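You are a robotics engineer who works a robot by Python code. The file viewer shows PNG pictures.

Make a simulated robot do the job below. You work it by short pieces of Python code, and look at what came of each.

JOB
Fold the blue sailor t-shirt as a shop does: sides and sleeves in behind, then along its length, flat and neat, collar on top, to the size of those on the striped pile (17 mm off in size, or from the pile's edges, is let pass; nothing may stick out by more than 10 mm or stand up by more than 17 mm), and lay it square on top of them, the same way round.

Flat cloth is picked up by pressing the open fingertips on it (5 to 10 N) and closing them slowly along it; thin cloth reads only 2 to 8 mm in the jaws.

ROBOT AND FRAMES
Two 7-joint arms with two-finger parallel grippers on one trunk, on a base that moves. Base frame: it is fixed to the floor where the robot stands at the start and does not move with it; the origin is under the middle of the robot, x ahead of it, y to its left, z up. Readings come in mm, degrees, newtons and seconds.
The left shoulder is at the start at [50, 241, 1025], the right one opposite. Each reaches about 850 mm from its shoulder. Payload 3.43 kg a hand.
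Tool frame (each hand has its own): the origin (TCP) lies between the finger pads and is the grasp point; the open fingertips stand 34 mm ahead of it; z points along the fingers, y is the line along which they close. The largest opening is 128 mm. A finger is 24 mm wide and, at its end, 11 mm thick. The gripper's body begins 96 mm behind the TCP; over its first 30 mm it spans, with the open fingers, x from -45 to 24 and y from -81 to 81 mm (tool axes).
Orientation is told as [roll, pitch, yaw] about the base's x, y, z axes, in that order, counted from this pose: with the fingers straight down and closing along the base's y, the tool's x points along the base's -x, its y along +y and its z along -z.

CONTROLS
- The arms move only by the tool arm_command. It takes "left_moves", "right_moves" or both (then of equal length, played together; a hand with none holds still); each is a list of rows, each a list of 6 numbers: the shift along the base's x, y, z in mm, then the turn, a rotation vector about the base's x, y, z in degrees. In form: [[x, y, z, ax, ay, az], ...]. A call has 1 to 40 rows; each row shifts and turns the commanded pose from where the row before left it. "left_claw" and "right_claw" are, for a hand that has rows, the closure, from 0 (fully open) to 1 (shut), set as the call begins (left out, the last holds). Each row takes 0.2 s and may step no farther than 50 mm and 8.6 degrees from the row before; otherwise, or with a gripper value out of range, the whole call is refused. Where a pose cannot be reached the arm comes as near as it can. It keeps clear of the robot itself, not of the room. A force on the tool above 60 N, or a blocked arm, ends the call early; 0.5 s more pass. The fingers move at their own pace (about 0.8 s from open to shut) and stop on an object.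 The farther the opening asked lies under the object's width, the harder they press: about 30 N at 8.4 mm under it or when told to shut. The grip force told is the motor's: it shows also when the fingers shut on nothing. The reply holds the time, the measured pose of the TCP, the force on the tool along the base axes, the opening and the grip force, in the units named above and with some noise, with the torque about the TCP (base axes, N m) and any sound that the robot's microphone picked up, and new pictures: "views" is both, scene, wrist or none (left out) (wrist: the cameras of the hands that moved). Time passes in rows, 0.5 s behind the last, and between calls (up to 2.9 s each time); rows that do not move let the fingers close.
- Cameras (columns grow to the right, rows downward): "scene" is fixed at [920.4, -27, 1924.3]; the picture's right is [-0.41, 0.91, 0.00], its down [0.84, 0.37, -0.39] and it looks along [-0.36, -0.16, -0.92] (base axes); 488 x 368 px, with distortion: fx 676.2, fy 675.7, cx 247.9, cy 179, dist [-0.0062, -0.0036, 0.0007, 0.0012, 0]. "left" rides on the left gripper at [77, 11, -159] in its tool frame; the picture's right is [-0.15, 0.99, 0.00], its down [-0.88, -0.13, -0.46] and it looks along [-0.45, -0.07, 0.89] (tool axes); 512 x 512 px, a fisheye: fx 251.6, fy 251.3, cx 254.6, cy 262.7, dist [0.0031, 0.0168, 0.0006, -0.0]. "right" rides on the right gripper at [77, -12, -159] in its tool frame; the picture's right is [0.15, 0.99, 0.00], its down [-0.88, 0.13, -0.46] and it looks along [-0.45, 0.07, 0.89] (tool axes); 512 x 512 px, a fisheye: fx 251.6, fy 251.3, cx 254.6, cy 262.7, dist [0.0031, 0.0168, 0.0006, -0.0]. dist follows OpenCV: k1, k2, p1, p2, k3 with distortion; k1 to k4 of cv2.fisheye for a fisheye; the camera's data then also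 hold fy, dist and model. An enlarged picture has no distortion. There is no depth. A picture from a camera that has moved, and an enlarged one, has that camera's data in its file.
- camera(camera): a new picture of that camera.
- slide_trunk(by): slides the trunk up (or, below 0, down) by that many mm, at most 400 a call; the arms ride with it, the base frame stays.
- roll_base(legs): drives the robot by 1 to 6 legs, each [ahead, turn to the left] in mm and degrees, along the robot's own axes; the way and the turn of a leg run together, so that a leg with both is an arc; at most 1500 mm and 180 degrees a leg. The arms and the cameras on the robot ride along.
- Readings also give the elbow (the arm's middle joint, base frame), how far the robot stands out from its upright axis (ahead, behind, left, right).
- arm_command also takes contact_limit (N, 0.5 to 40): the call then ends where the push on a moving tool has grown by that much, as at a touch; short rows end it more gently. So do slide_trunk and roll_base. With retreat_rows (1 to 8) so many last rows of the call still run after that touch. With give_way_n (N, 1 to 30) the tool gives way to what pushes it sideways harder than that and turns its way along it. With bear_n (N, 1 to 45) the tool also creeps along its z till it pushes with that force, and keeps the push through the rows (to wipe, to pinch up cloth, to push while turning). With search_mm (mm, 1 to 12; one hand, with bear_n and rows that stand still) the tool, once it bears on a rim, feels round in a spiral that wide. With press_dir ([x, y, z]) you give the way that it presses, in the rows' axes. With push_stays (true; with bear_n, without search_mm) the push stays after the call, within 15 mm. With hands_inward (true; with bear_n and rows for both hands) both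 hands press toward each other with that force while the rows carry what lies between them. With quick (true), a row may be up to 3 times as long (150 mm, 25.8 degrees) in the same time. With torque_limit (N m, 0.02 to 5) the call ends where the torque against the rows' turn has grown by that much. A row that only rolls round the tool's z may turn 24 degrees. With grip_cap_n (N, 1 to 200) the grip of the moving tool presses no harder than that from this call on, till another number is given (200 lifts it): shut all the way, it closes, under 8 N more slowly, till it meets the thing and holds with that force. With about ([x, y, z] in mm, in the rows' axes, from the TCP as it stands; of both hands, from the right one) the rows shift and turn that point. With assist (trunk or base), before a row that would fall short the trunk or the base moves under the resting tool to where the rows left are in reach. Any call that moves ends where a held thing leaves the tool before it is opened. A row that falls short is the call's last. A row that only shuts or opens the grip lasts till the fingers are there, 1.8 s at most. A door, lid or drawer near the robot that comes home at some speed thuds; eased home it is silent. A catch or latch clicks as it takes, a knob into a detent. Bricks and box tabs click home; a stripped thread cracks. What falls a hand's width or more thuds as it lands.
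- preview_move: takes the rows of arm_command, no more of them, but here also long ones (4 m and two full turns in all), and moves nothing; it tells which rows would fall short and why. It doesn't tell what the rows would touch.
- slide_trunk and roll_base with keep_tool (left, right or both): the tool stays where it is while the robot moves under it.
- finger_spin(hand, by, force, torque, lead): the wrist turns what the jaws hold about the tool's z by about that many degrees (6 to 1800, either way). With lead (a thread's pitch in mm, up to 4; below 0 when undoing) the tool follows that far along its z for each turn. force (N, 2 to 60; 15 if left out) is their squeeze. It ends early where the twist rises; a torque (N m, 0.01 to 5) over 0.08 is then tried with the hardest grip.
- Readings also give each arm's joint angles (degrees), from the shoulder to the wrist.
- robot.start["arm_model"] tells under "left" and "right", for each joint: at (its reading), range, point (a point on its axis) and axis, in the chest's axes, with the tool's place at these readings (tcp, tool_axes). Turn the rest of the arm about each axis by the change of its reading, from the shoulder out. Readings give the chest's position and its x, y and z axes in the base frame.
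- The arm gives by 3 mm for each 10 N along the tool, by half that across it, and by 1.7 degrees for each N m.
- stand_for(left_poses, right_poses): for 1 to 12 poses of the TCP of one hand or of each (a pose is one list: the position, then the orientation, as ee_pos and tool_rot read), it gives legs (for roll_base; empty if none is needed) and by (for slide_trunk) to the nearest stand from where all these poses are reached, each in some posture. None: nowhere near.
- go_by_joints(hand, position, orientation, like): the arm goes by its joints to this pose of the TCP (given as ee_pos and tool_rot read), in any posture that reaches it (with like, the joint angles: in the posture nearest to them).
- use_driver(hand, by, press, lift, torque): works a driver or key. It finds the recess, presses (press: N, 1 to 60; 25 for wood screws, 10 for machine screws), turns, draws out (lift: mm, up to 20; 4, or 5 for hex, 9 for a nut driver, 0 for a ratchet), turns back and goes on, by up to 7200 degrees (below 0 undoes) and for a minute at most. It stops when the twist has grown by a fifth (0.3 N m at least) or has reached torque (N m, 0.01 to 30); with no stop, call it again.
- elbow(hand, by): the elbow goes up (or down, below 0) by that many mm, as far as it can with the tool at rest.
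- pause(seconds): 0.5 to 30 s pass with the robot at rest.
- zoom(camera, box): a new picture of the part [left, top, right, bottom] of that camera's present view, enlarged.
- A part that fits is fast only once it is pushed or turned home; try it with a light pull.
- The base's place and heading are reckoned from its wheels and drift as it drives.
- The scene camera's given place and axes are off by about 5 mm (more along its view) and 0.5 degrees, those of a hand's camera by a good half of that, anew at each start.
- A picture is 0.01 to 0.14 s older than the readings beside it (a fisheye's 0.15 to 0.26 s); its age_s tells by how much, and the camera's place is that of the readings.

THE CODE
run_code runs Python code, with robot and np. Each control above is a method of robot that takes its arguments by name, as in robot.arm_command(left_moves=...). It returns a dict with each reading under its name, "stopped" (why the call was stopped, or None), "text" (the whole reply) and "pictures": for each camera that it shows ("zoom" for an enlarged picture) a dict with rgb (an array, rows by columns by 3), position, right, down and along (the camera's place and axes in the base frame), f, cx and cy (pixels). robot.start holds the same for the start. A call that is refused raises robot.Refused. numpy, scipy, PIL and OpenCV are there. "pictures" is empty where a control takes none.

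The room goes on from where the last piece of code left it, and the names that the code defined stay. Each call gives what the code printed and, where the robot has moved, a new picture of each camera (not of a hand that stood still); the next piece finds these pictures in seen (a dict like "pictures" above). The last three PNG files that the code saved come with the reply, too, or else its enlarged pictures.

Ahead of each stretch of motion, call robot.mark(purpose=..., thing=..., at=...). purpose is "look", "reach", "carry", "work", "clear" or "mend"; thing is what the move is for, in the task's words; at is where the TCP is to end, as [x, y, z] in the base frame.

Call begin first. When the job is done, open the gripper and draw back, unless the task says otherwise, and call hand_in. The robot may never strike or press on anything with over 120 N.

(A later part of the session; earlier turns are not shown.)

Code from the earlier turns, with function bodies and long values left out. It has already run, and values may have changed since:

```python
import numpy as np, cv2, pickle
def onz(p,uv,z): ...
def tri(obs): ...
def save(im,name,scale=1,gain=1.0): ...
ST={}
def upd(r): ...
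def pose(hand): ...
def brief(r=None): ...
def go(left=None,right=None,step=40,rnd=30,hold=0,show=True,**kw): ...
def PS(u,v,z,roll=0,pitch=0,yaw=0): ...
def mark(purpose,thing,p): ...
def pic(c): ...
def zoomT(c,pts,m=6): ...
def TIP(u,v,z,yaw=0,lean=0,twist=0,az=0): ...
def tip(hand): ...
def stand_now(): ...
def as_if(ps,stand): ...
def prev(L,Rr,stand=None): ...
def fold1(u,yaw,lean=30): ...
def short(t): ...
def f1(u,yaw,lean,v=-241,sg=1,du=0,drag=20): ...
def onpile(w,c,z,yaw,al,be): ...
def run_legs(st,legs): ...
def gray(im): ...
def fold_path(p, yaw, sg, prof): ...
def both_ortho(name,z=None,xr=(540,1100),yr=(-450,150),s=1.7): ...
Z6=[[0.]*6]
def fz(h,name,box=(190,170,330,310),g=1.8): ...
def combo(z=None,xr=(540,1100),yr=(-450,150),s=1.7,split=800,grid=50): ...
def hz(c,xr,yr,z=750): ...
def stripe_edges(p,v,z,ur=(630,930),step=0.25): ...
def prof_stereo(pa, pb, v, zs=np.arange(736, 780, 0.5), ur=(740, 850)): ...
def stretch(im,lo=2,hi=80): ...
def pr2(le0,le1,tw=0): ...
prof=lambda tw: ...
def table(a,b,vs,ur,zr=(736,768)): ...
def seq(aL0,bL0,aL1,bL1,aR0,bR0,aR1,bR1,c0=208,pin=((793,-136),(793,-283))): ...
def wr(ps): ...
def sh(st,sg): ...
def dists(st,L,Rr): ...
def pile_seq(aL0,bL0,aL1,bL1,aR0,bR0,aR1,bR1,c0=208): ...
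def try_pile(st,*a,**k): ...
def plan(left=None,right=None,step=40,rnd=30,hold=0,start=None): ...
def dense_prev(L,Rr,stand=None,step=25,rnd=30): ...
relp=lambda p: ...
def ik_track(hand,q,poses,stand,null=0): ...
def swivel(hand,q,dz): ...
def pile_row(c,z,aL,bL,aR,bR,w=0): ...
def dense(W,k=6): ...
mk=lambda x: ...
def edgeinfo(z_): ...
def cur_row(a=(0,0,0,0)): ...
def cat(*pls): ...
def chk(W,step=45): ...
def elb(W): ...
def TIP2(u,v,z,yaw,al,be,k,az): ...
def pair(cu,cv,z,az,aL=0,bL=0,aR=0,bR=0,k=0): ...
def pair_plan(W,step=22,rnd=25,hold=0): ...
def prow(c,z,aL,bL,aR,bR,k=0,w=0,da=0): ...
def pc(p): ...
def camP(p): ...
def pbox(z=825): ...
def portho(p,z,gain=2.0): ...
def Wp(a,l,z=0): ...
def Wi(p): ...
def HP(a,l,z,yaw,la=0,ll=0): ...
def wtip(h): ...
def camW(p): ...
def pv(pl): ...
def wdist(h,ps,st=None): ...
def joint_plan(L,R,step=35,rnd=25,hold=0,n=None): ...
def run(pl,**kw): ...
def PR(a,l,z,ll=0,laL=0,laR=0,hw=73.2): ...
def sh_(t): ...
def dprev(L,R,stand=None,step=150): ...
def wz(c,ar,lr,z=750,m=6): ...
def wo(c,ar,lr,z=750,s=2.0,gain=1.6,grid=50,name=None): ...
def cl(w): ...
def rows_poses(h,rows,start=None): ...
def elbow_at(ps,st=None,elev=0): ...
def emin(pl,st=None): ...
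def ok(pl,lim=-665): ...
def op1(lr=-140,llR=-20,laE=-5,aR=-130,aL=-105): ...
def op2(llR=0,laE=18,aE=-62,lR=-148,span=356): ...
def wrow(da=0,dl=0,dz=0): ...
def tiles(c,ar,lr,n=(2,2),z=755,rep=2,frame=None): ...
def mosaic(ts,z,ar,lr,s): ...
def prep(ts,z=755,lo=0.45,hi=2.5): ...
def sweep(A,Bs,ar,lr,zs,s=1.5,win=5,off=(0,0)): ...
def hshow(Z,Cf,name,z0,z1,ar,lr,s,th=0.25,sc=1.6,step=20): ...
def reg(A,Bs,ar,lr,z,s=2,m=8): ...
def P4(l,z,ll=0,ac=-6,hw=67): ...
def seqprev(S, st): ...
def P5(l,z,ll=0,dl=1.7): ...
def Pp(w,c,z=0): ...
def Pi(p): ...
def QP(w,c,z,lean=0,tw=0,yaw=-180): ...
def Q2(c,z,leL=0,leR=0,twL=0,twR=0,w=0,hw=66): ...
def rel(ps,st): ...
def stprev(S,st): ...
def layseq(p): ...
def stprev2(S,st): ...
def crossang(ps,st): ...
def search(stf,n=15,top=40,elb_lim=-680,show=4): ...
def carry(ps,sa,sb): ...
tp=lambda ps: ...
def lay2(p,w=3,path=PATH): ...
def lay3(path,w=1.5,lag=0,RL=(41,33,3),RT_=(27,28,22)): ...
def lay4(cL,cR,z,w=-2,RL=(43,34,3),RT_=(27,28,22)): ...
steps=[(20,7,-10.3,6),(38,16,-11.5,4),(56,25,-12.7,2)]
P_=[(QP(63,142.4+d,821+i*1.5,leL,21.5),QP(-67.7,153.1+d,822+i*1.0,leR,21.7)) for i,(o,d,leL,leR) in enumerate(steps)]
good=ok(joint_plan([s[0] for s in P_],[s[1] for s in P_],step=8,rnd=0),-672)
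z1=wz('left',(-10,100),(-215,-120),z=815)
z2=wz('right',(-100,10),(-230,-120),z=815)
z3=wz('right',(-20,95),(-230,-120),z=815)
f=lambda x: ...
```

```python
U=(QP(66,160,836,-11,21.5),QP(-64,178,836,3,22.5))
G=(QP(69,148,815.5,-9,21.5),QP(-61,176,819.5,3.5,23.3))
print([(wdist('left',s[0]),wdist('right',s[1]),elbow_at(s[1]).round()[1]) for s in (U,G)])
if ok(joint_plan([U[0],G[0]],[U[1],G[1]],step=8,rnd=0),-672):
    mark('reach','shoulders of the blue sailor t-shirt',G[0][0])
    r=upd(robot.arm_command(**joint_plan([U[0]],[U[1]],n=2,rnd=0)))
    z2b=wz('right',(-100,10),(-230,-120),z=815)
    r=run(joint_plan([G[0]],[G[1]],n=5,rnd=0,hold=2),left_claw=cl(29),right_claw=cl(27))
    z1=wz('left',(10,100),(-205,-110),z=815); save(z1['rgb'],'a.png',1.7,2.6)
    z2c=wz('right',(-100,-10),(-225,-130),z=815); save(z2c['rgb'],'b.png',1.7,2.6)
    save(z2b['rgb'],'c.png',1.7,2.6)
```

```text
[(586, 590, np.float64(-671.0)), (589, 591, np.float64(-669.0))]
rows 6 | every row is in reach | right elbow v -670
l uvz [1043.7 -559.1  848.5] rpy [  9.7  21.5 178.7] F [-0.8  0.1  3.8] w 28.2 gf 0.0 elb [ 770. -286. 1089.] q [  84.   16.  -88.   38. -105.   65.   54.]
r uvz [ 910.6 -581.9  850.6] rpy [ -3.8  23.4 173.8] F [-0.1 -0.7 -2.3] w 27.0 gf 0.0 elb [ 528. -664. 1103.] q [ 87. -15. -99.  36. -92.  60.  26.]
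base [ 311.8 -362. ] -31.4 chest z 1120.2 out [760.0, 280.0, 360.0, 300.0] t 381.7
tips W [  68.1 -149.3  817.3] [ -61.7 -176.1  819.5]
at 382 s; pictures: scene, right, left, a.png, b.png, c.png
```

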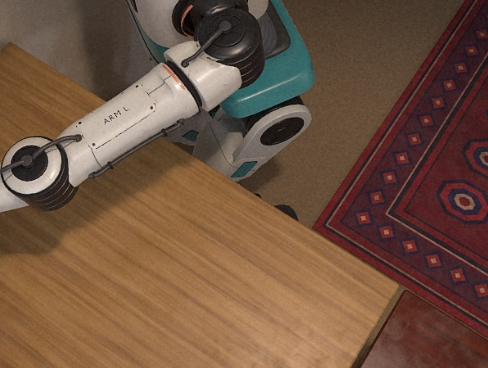

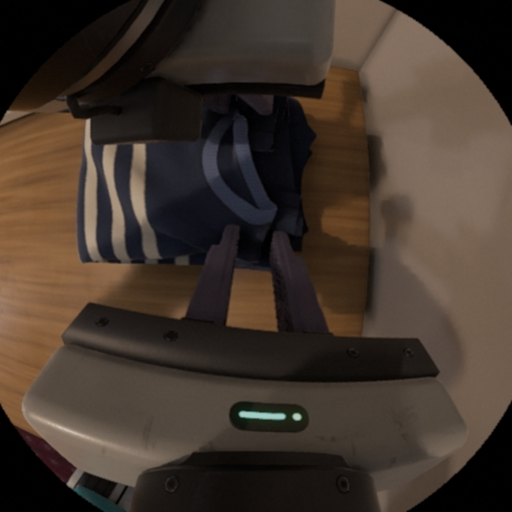

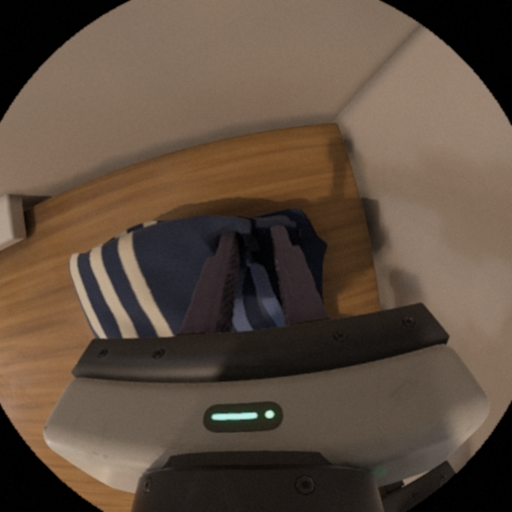

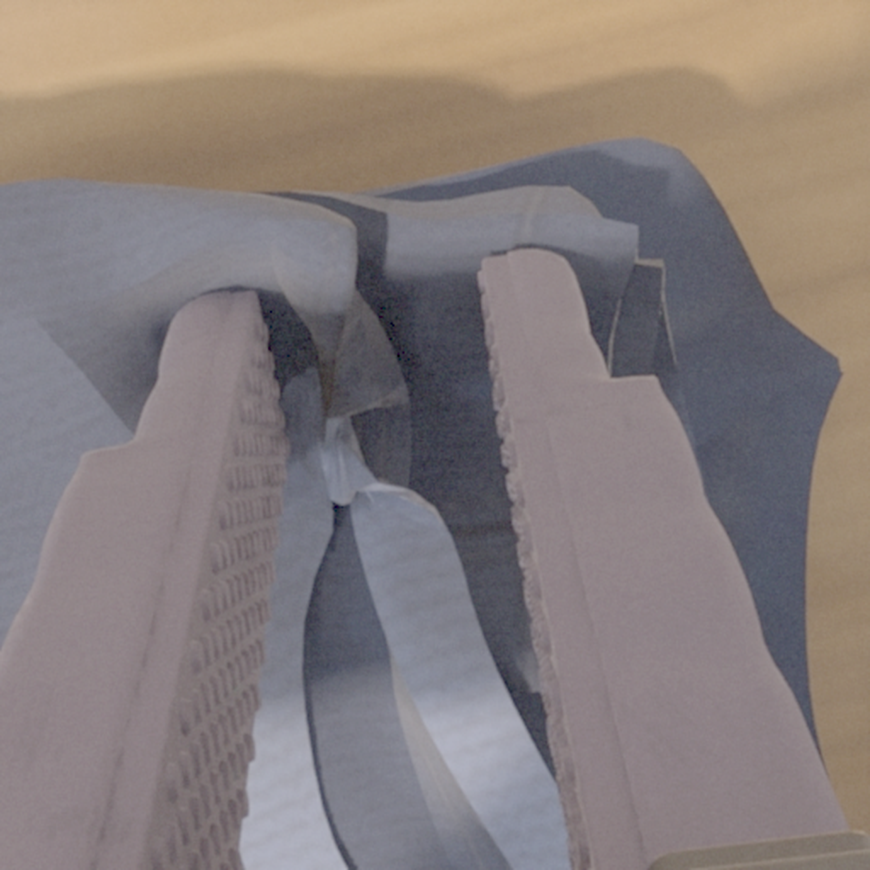

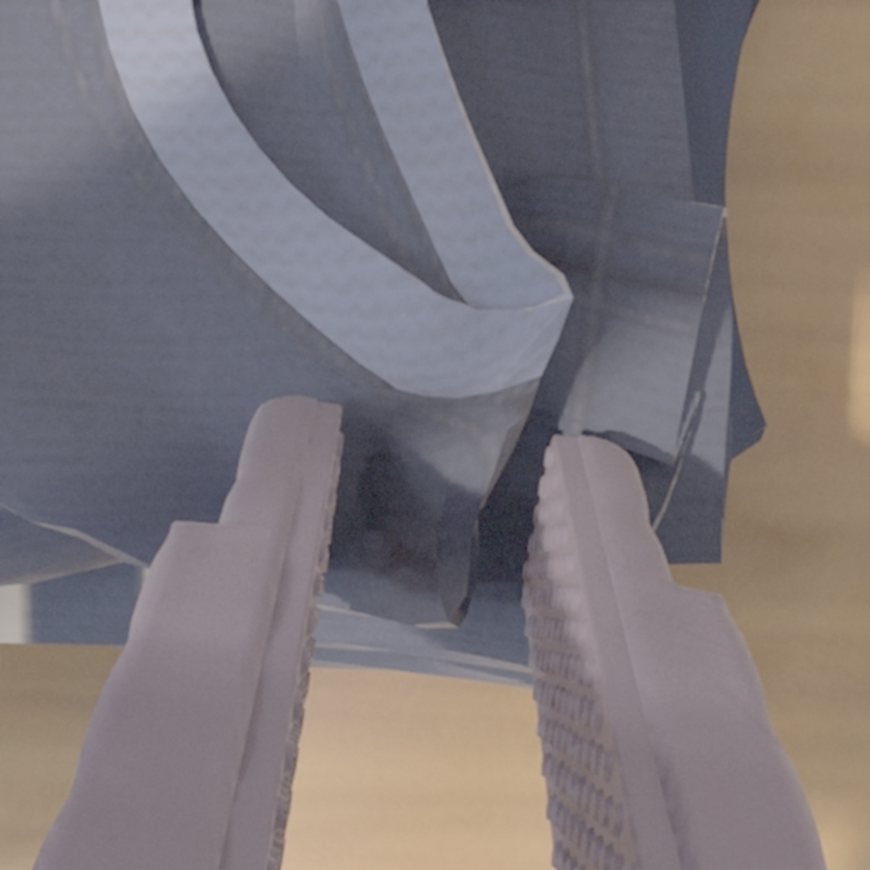

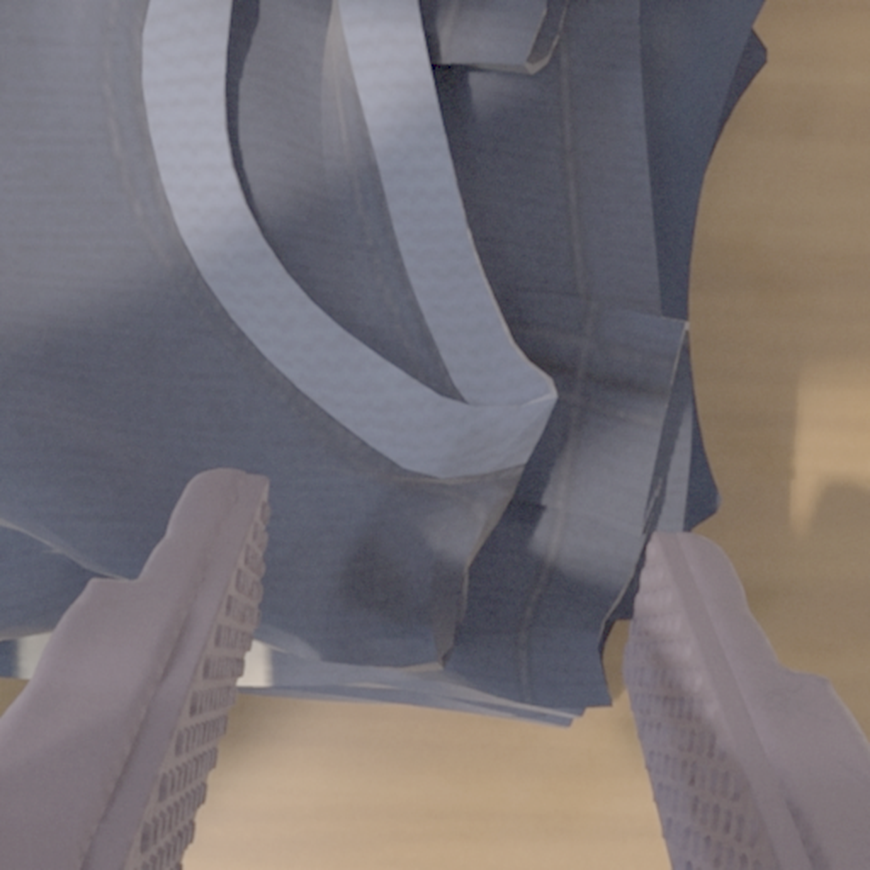

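```python
mark('work','shoulders of the blue sailor t-shirt: pinch them',pose('left')[0])
n=9
L=[wrow(0,11.5/n,-1.5/n)]*n+[Z6]*2
R=[wrow(0,-4/n,1.5/n)]*n+[Z6]*2
r=upd(robot.arm_command(left_moves=L,right_moves=R,left_claw=1,right_claw=1,grip_cap_n=7)); brief(r)
print(wtip('left').round(1),wtip('right').round(1))
z1=wz('left',(10,100),(-205,-110),z=815); save(z1['rgb'],'a.png',1.7,2.6)
z2c=wz('right',(-100,-10),(-225,-130),z=815); save(z2c['rgb'],'b.png',1.7,2.6)
```

```text
Traceback (most recent call last):
  File "code168", line 5, in <module>
    r=upd(robot.arm_command(left_moves=L,right_moves=R,left_claw=1,right_claw=1,grip_cap_n=7)); brief(r)
          ~~~~~~~~~~~~~~~~~^^^^^^^^^^^^^^^^^^^^^^^^^^^^^^^^^^^^^^^^^^^^^^^^^^^^^^^^^^^^^^^^^^
Refused: a row must be a list of 6 entries
at 382 s; pictures: none, as the robot has not moved
```

```python
print(Z6)
Z0=[0.]*6
L=[wrow(0,11.5/n,-1.5/n)]*n+[Z0]*2
R=[wrow(0,-4/n,1.5/n)]*n+[Z0]*2
r=upd(robot.arm_command(left_moves=L,right_moves=R,left_claw=1,right_claw=1,grip_cap_n=7)); brief(r)
print(wtip('left').round(1),wtip('right').round(1))
z1=wz('left',(10,100),(-205,-110),z=815); save(z1['rgb'],'a.png',1.7,2.6)
z2c=wz('right',(-100,-10),(-225,-130),z=815); save(z2c['rgb'],'b.png',1.7,2.6)
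```

```text
[[0.0, 0.0, 0.0, 0.0, 0.0, 0.0]]
l uvz [1044.9 -547.9  846.9] rpy [  9.8  21.4 178.8] F [-0.9 -0.7  3.1] w 3.5 gf 5.2 elb [ 773. -272. 1089.] q [  84.   18.  -89.   42. -106.   65.   55.]
r uvz [ 910.  -585.6  853. ] rpy [ -4.   23.5 173.8] F [-0.2  0.8 -0.4] w 3.2 gf 7.3 elb [ 527. -669. 1104.] q [ 88. -14. -99.  37. -92.  60.  27.]
base [ 311.8 -362. ] -31.4 chest z 1120.1 out [750.0, 280.0, 380.0, 300.0] t 384.0
[  68.3 -138.1  815.7] [ -61.9 -179.7  821.9]
at 384 s; pictures: scene, right, left, a.png, b.png
```

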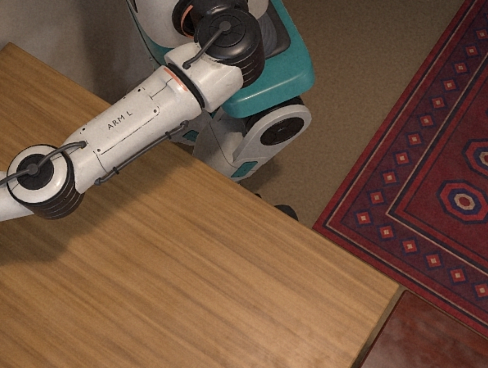

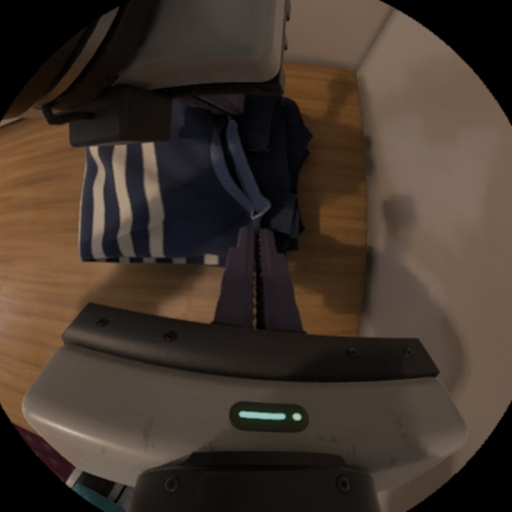

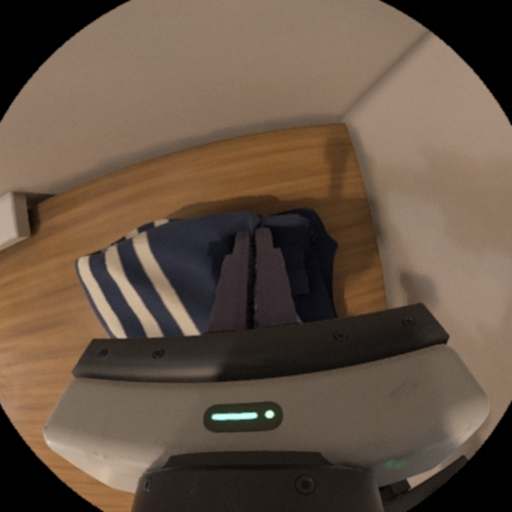

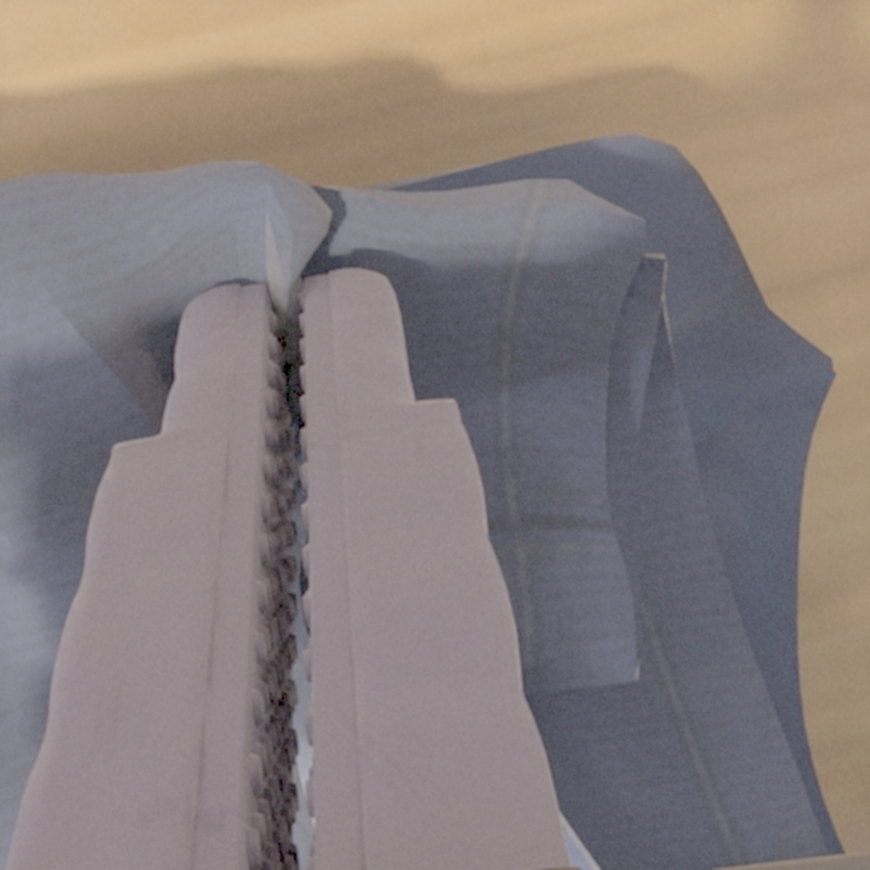

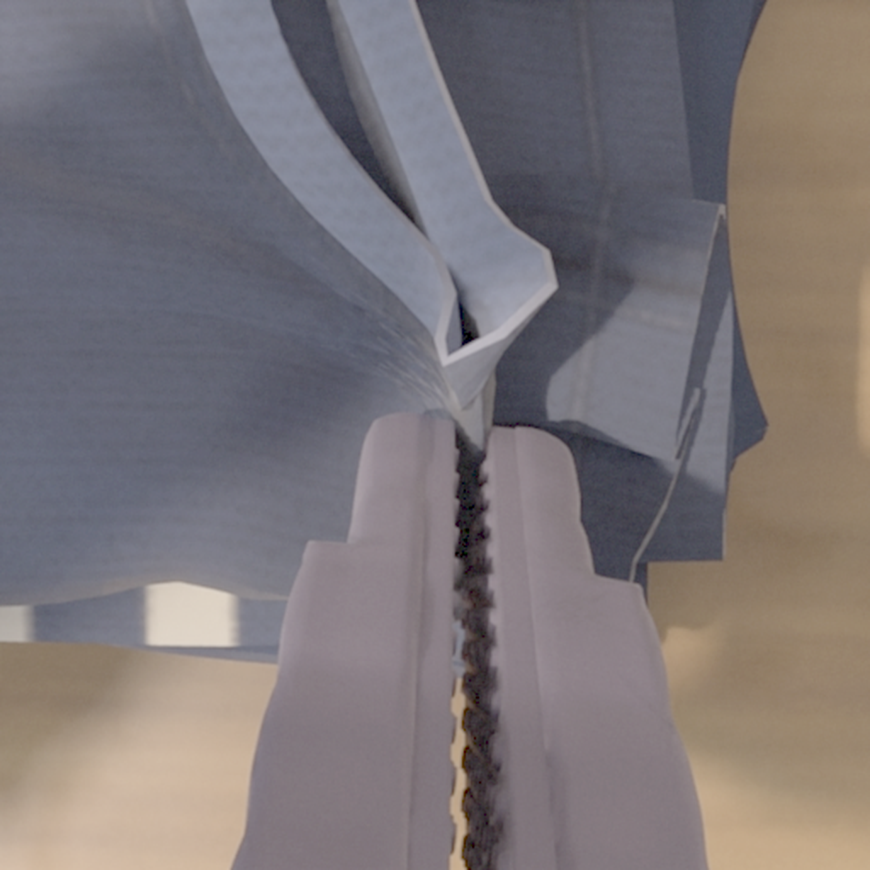

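```python
S1=(QP(68.5,146,839,-9.5,21.5),QP(-62.5,180,842,3,23))
S2=(QP(70.5,178,862,-14,21.8),QP(-65.5,187,860,2,22.8))
S3=(QP(71.5,194,845,-17,22),QP(-66,193,845,1,22.6))
S4=(QP(71.5,197,826,-18,22),QP(-66,194,826,1,22.6))
SS=[S1,S2,S3,S4]
print([(wdist('left',s[0]),wdist('right',s[1]),elbow_at(s[1]).round()[1]) for s in SS])
if ok(joint_plan([s[0] for s in SS],[s[1] for s in SS],step=8,rnd=10),-674):
    mark('work','collar half of the blue sailor t-shirt: draw it level with the pile',S4[0][0])
    pl=joint_plan([S1[0]],[S1[1]],n=4,rnd=0)
    pl={k_:[Z0,Z0]+v for k_,v in pl.items()}
    r=run(pl,left_claw=1,right_claw=1,grip_cap_n=20)
    z1=wz('left',(0,100),(-215,-110),z=815); save(z1['rgb'],'a.png',1.7,2.6)
    z2c=wz('right',(-100,60),(-225,-120),z=815); save(z2c['rgb'],'b.png',1.9,2.6)
```

```text
[(585, 589, np.float64(-674.0)), (591, 586, np.float64(-680.0)), (594, 587, np.float64(-680.0)), (595, 588, np.float64(-679.0))]
rows 16 | every row is in reach | right elbow v -680
at 384 s; pictures: scene
```

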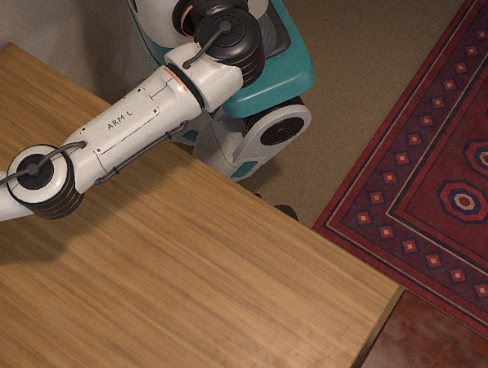

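```python
S1=(QP(68.5,146,839,-9.5,21.5),QP(-62.5,180,842,3,21.8))
S2=(QP(70.5,178,862,-14,21.8),QP(-65.5,187,860,2,20.4))
S3=(QP(71.5,194,845,-17.5,22),QP(-66,193,845,1,20.5))
S4=(QP(71.5,197,826,-18.5,22),QP(-66,194,826,1,20.8))
SS=[S1,S2,S3,S4]
print([(wdist('left',s[0]),wdist('right',s[1]),elbow_at(s[1]).round()[1]) for s in SS])
if ok(joint_plan([s[0] for s in SS],[s[1] for s in SS],step=8,rnd=10),-675):
    mark('work','collar half of the blue sailor t-shirt: draw it level with the pile',S4[0][0])
    pl=joint_plan([S1[0]],[S1[1]],n=4,rnd=0)
    pl={k_:[Z0,Z0]+v for k_,v in pl.items()}
    r=run(pl,left_claw=1,right_claw=1,grip_cap_n=20)
    z1=wz('left',(0,100),(-215,-110),z=815); save(z1['rgb'],'a.png',1.7,2.6)
    z2c=wz('right',(-100,60),(-225,-120),z=815); save(z2c['rgb'],'b.png',1.9,2.6)
```

```text
[(585, 594, np.float64(-664.0)), (591, 596, np.float64(-661.0)), (593, 596, np.float64(-663.0)), (594, 595, np.float64(-664.0))]
rows 16 | every row is in reach | right elbow v -675
at 384 s; pictures: scene
```

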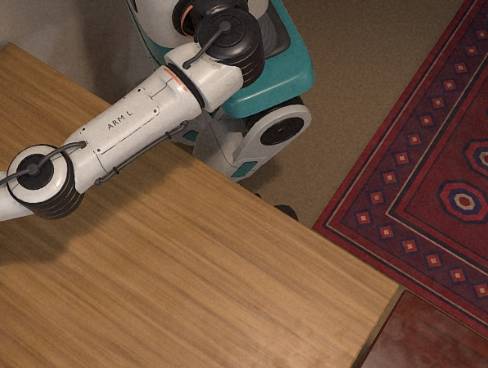

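```python
mark('work','collar half of the blue sailor t-shirt: draw it level with the pile',S4[0][0])
pl=joint_plan([S1[0]],[S1[1]],n=4,rnd=0)
pl={k_:[Z0,Z0]+v for k_,v in pl.items()}
r=run(pl,left_claw=1,right_claw=1,grip_cap_n=20)
z1=wz('left',(0,100),(-215,-110),z=815); save(z1['rgb'],'a.png',1.7,2.6)
z2c=wz('right',(-100,60),(-225,-120),z=815); save(z2c['rgb'],'b.png',1.9,2.6)
```

```text
l uvz [1044.8 -554.7  867.8] rpy [  9.6  21.2 178.7] F [ 0.1  2.3 -0.1] w 3.0 gf 17.9 elb [ 772. -281. 1099.] q [  86.   17.  -88.   40. -105.   67.   54.]
r uvz [ 910.7 -585.8  872.6] rpy [ -3.1  21.8 174.1] F [ 0.9 -2.  -2.4] w 2.5 gf 18.6 elb [ 530. -657. 1114.] q [ 89. -16. -98.  32. -90.  64.  24.]
base [ 311.8 -362. ] -31.4 chest z 1120.1 out [760.0, 280.0, 370.0, 300.0] t 385.6
tips W [  68.7 -144.8  836.5] [ -62.2 -180.2  841.1]
at 386 s; pictures: scene, right, left, a.png, b.png
```

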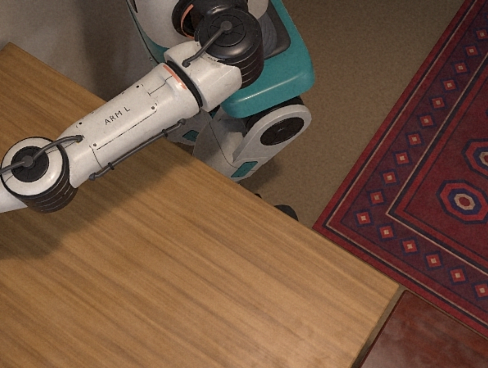

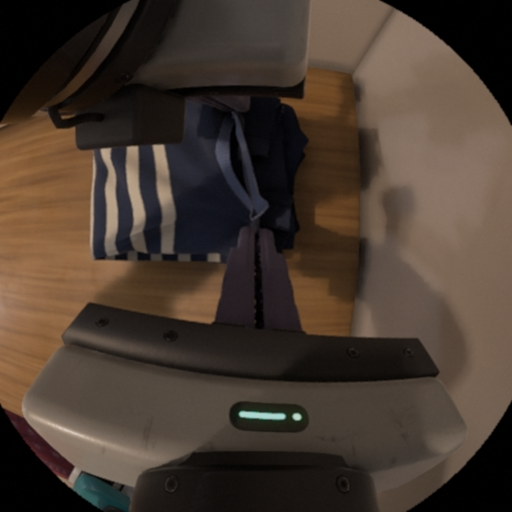

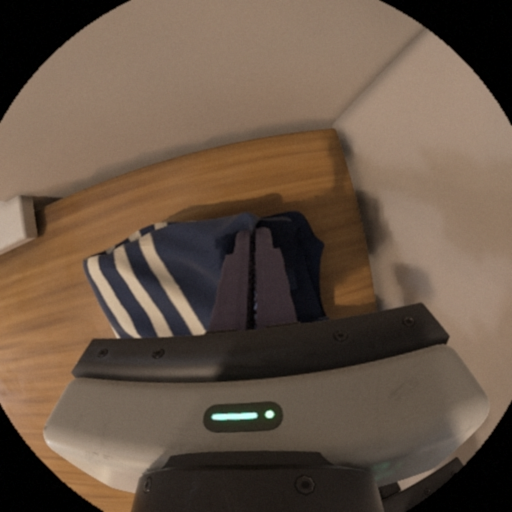

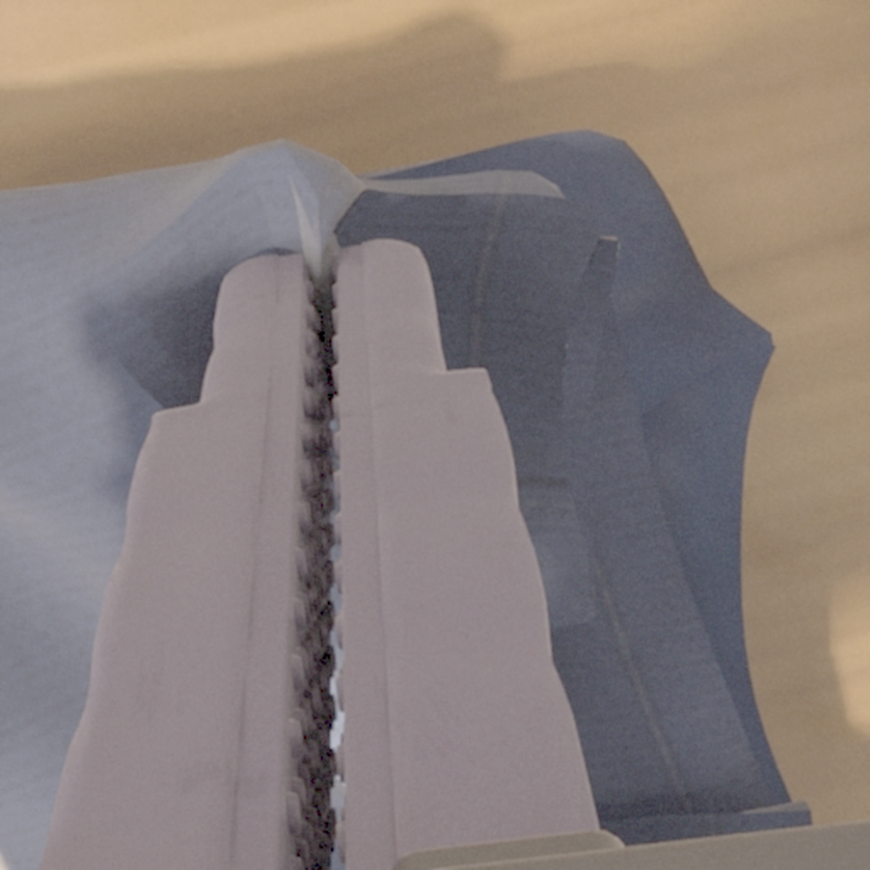

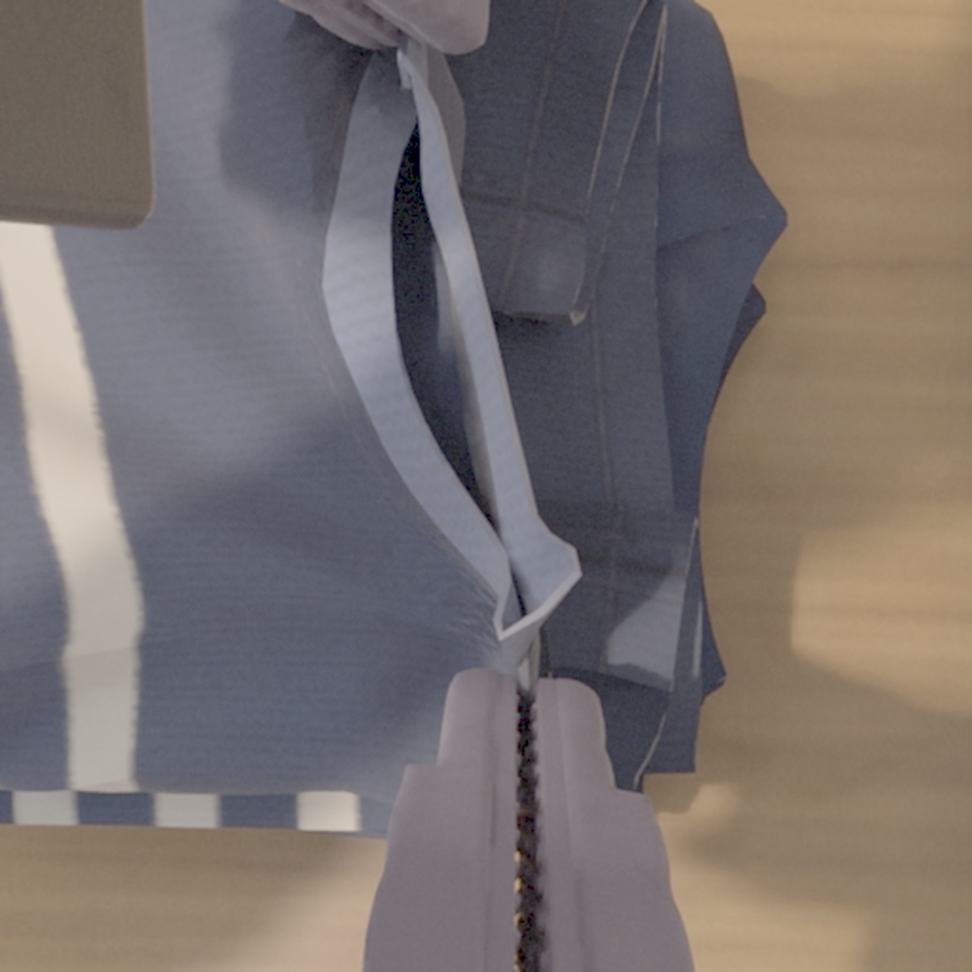

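```python
def top(z=812,name='a.png',gain=2):
    pL,iL=wo('left',(-130,130),(-250,60),z=z,s=2.4,gain=gain)
    pR,iR=wo('right',(-130,130),(-250,60),z=z,s=2.4,gain=gain)
    save(np.hstack([iL,iR]),name); print(pL['position'].round(),pR['position'].round()); return pL,pR
_=top()
```

```text
[  71. -124. 1044.] [ -63. -180. 1049.]
at 386 s; pictures: a.png
```

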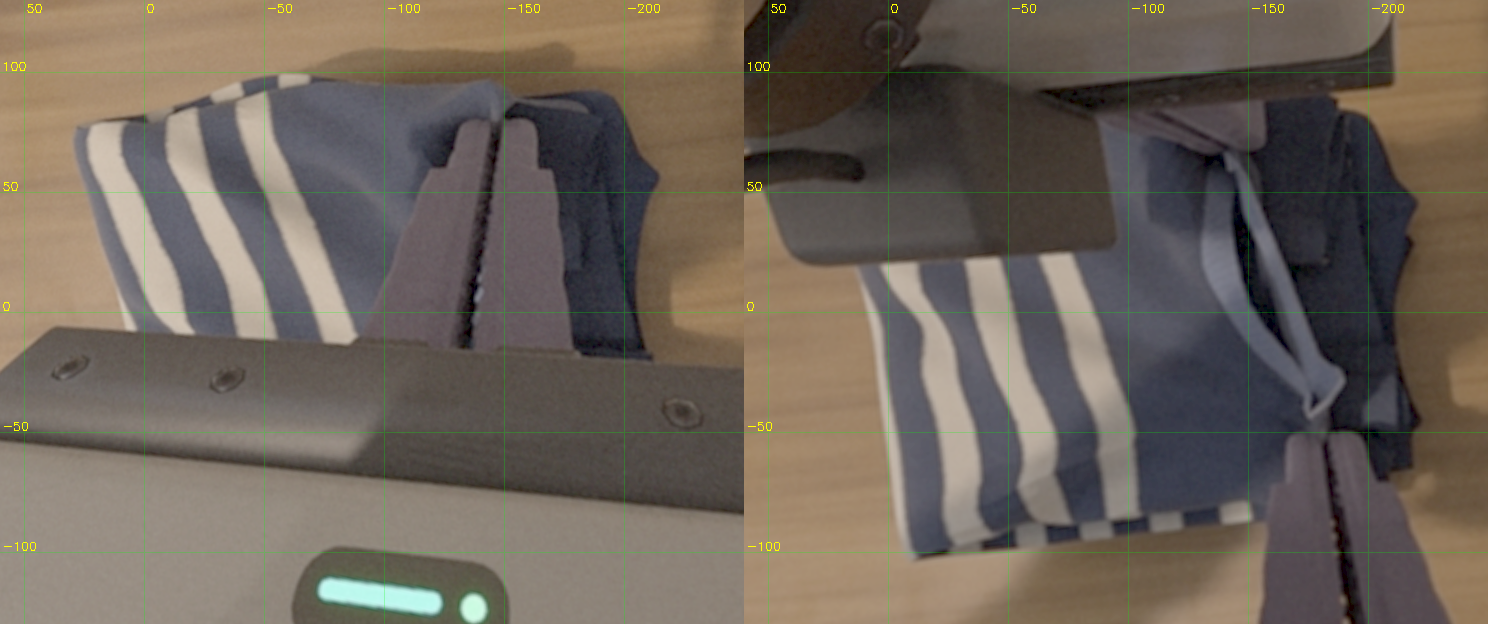

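```python
S2=(QP(71,176,863,-14,21.8),QP(-64.5,182,860,2,20.6))
S3=(QP(72,193,848,-17.5,22),QP(-65.5,189,846,1,20.7))
S4=(QP(72,197,829,-18.5,22),QP(-66,192,828,1,21))
SS=[S2,S3,S4]
pl=joint_plan([s[0] for s in SS],[s[1] for s in SS],step=9,rnd=14,hold=2)
if ok(pl,-675):
    r=run(pl)
    _=top()
```

```text
rows 13 | every row is in reach | right elbow v -665
l uvz [1044.1 -602.2  859.5] rpy [  20.    20.7 -177.3] F [0.8 1.7 1. ] w 3.0 gf 19.0 elb [ 764. -300. 1086.] q [  83.   13.  -84.   34. -102.   59.   53.]
r uvz [ 907.4 -596.6  860.4] rpy [ -1.3  20.8 174.8] F [-0.7 -1.4 -2.2] w 2.5 gf 18.5 elb [ 531. -656. 1108.] q [ 88. -16. -99.  31. -90.  64.  22.]
base [ 311.8 -362. ] -31.4 chest z 1120.1 out [780.0, 280.0, 350.0, 300.0] t 388.5
tips W [  72.1 -197.3  829.6] [ -65.2 -192.2  828.6]
[  72. -142. 1030.] [ -62. -186. 1036.]
at 389 s; pictures: scene, right, left, a.png
```

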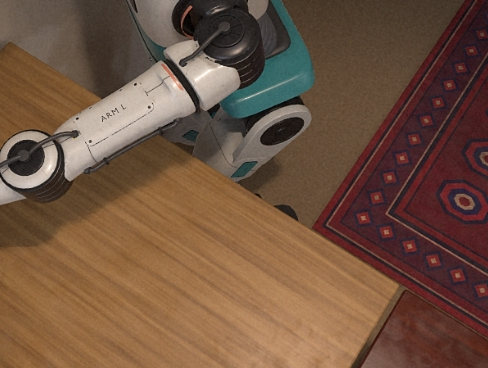

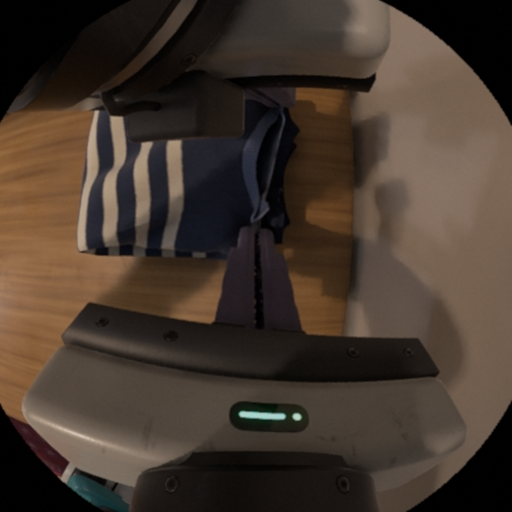

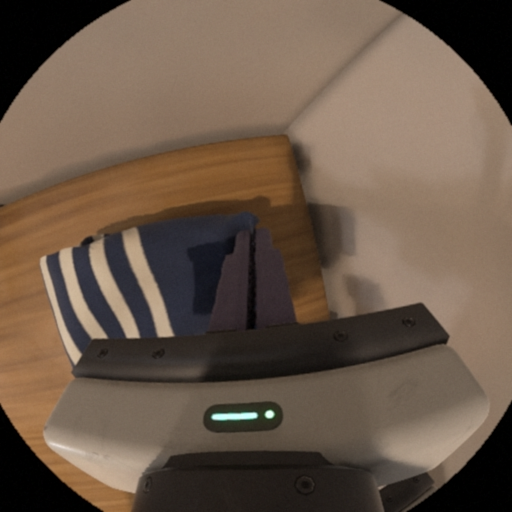

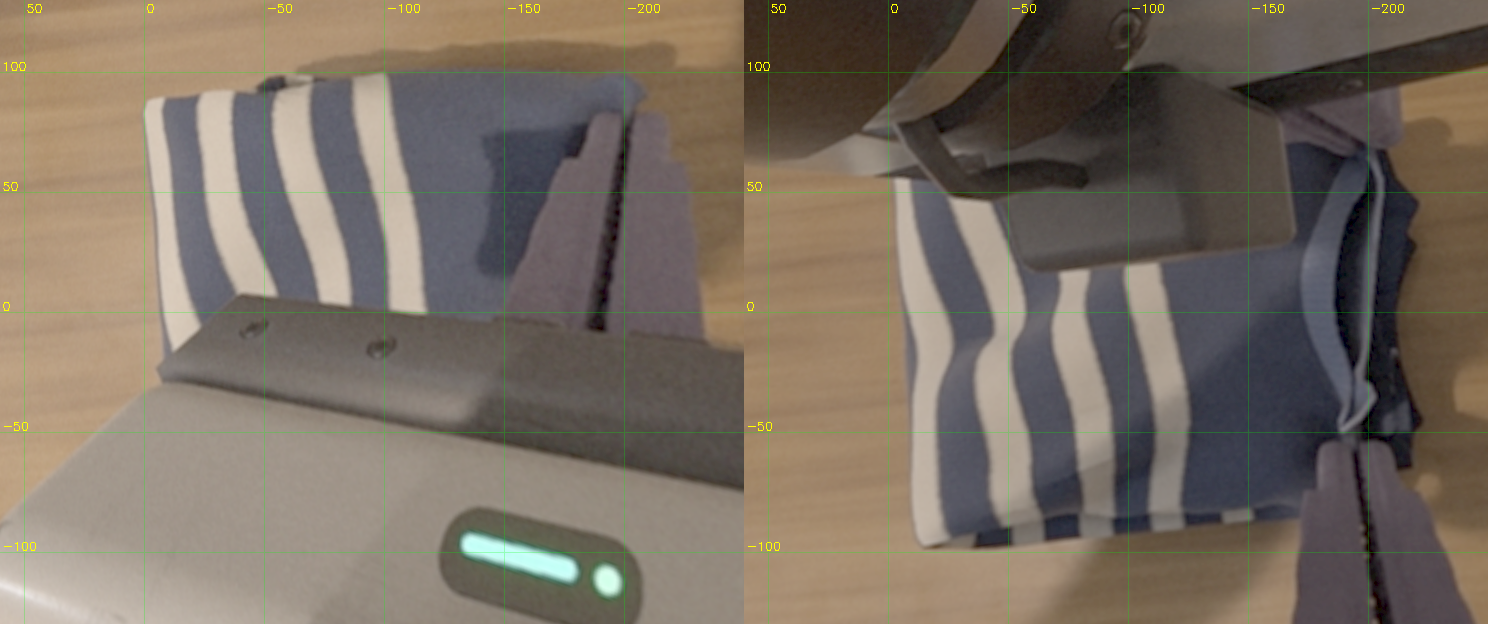

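```python
G=(QP(69.5,197,823,-19,22),QP(-68.5,196,824,0.5,20.8))
steps=[(17,7,-20.5,0),(34,15.5,-22.5,-1)]
P_=[(QP(69.5,197+d,824.5+i*3,leL,22),QP(-68.5,196+d,825+i*2,leR,20.9)) for i,(o,d,leL,leR) in enumerate(steps)]
print([(wdist('left',s[0]),wdist('right',s[1]),elbow_at(s[1]).round()[1]) for s in [G]+P_])
if ok(joint_plan([s[0] for s in [G]+P_],[s[1] for s in [G]+P_],step=6,rnd=0),-675):
    r=upd(robot.arm_command(**joint_plan([G[0]],[G[1]],n=3,rnd=0)))
    mark('clear','blue sailor t-shirt: let go of its shoulders',P_[-1][0][0])
    for (o,d,_,_),s in zip(steps,P_):
        r=upd(robot.arm_command(**joint_plan([s[0]],[s[1]],n=1,rnd=0),left_claw=cl(o),right_claw=cl(o)))
        if r['stopped']: break
    brief(r); print(wtip('left').round(1),wtip('right').round(1))
    _=top()
    z1=wz('left',(10,105),(-240,-150),z=815); save(z1['rgb'],'b.png',1.6,2.6)
    z2c=wz('right',(-100,60),(-240,-150),z=815); save(z2c['rgb'],'c.png',1.8,2.6)
```

```text
[(591, 593, np.float64(-669.0)), (592, 592, np.float64(-673.0)), (592, 592, np.float64(-676.0))]
rows 6 | every row is in reach | right elbow v -676
at 392 s; pictures: scene
```

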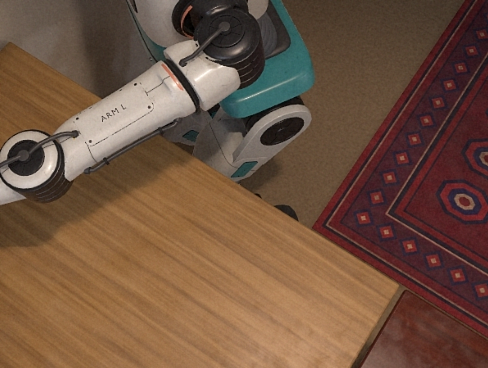

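```python
G=(QP(69.5,197,823,-19,22),QP(-68.5,196,824,0.5,20.4))
P_=[(QP(69.5,197+d,824.5+i*3,leL,22),QP(-68.5,196+d,825+i*2,leR,20.1)) for i,(o,d,leL,leR) in enumerate(steps)]
print([(wdist('left',s[0]),wdist('right',s[1]),elbow_at(s[1]).round()[1]) for s in [G]+P_])
if ok(joint_plan([s[0] for s in [G]+P_],[s[1] for s in [G]+P_],step=6,rnd=0),-675):
    r=upd(robot.arm_command(**joint_plan([G[0]],[G[1]],n=3,rnd=0)))
    mark('clear','blue sailor t-shirt: let go of its shoulders',P_[-1][0][0])
    for (o,d,_,_),s in zip(steps,P_):
        r=upd(robot.arm_command(**joint_plan([s[0]],[s[1]],n=1,rnd=0),left_claw=cl(o),right_claw=cl(o)))
        if r['stopped']: break
    brief(r); print(wtip('left').round(1),wtip('right').round(1))
    _=top()
    z1=wz('left',(10,105),(-240,-150),z=815); save(z1['rgb'],'b.png',1.6,2.6)
    z2c=wz('right',(-100,60),(-240,-150),z=815); save(z2c['rgb'],'c.png',1.8,2.6)
```

```text
[(591, 595, np.float64(-665.0)), (592, 595, np.float64(-666.0)), (592, 595, np.float64(-669.0))]
rows 6 | every row is in reach | right elbow v -669
l uvz [1041.  -614.6  856.2] rpy [  24.    20.1 -175.8] F [ 1.2  2.1 -0.3] w 33.8 gf 0.1 elb [ 763. -297. 1080.] q [  82.   13.  -83.   35. -102.   56.   54.]
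r uvz [ 903.3 -614.9  858.1] rpy [  0.9  20.1 175.6] F [ 1.3 -1.6 -2.2] w 34.5 gf 0.0 elb [ 529. -662. 1109.] q [  88.  -15. -100.   31.  -91.   65.   22.]
base [ 311.8 -362. ] -31.4 chest z 1120.1 out [790.0, 280.0, 350.0, 300.0] t 397.4
[  70.  -211.9  827. ] [ -68.2 -211.9  826.2]
[  70. -143. 1024.] [ -62. -198. 1033.]
at 398 s; pictures: scene, right, left, a.png, b.png, c.png
```

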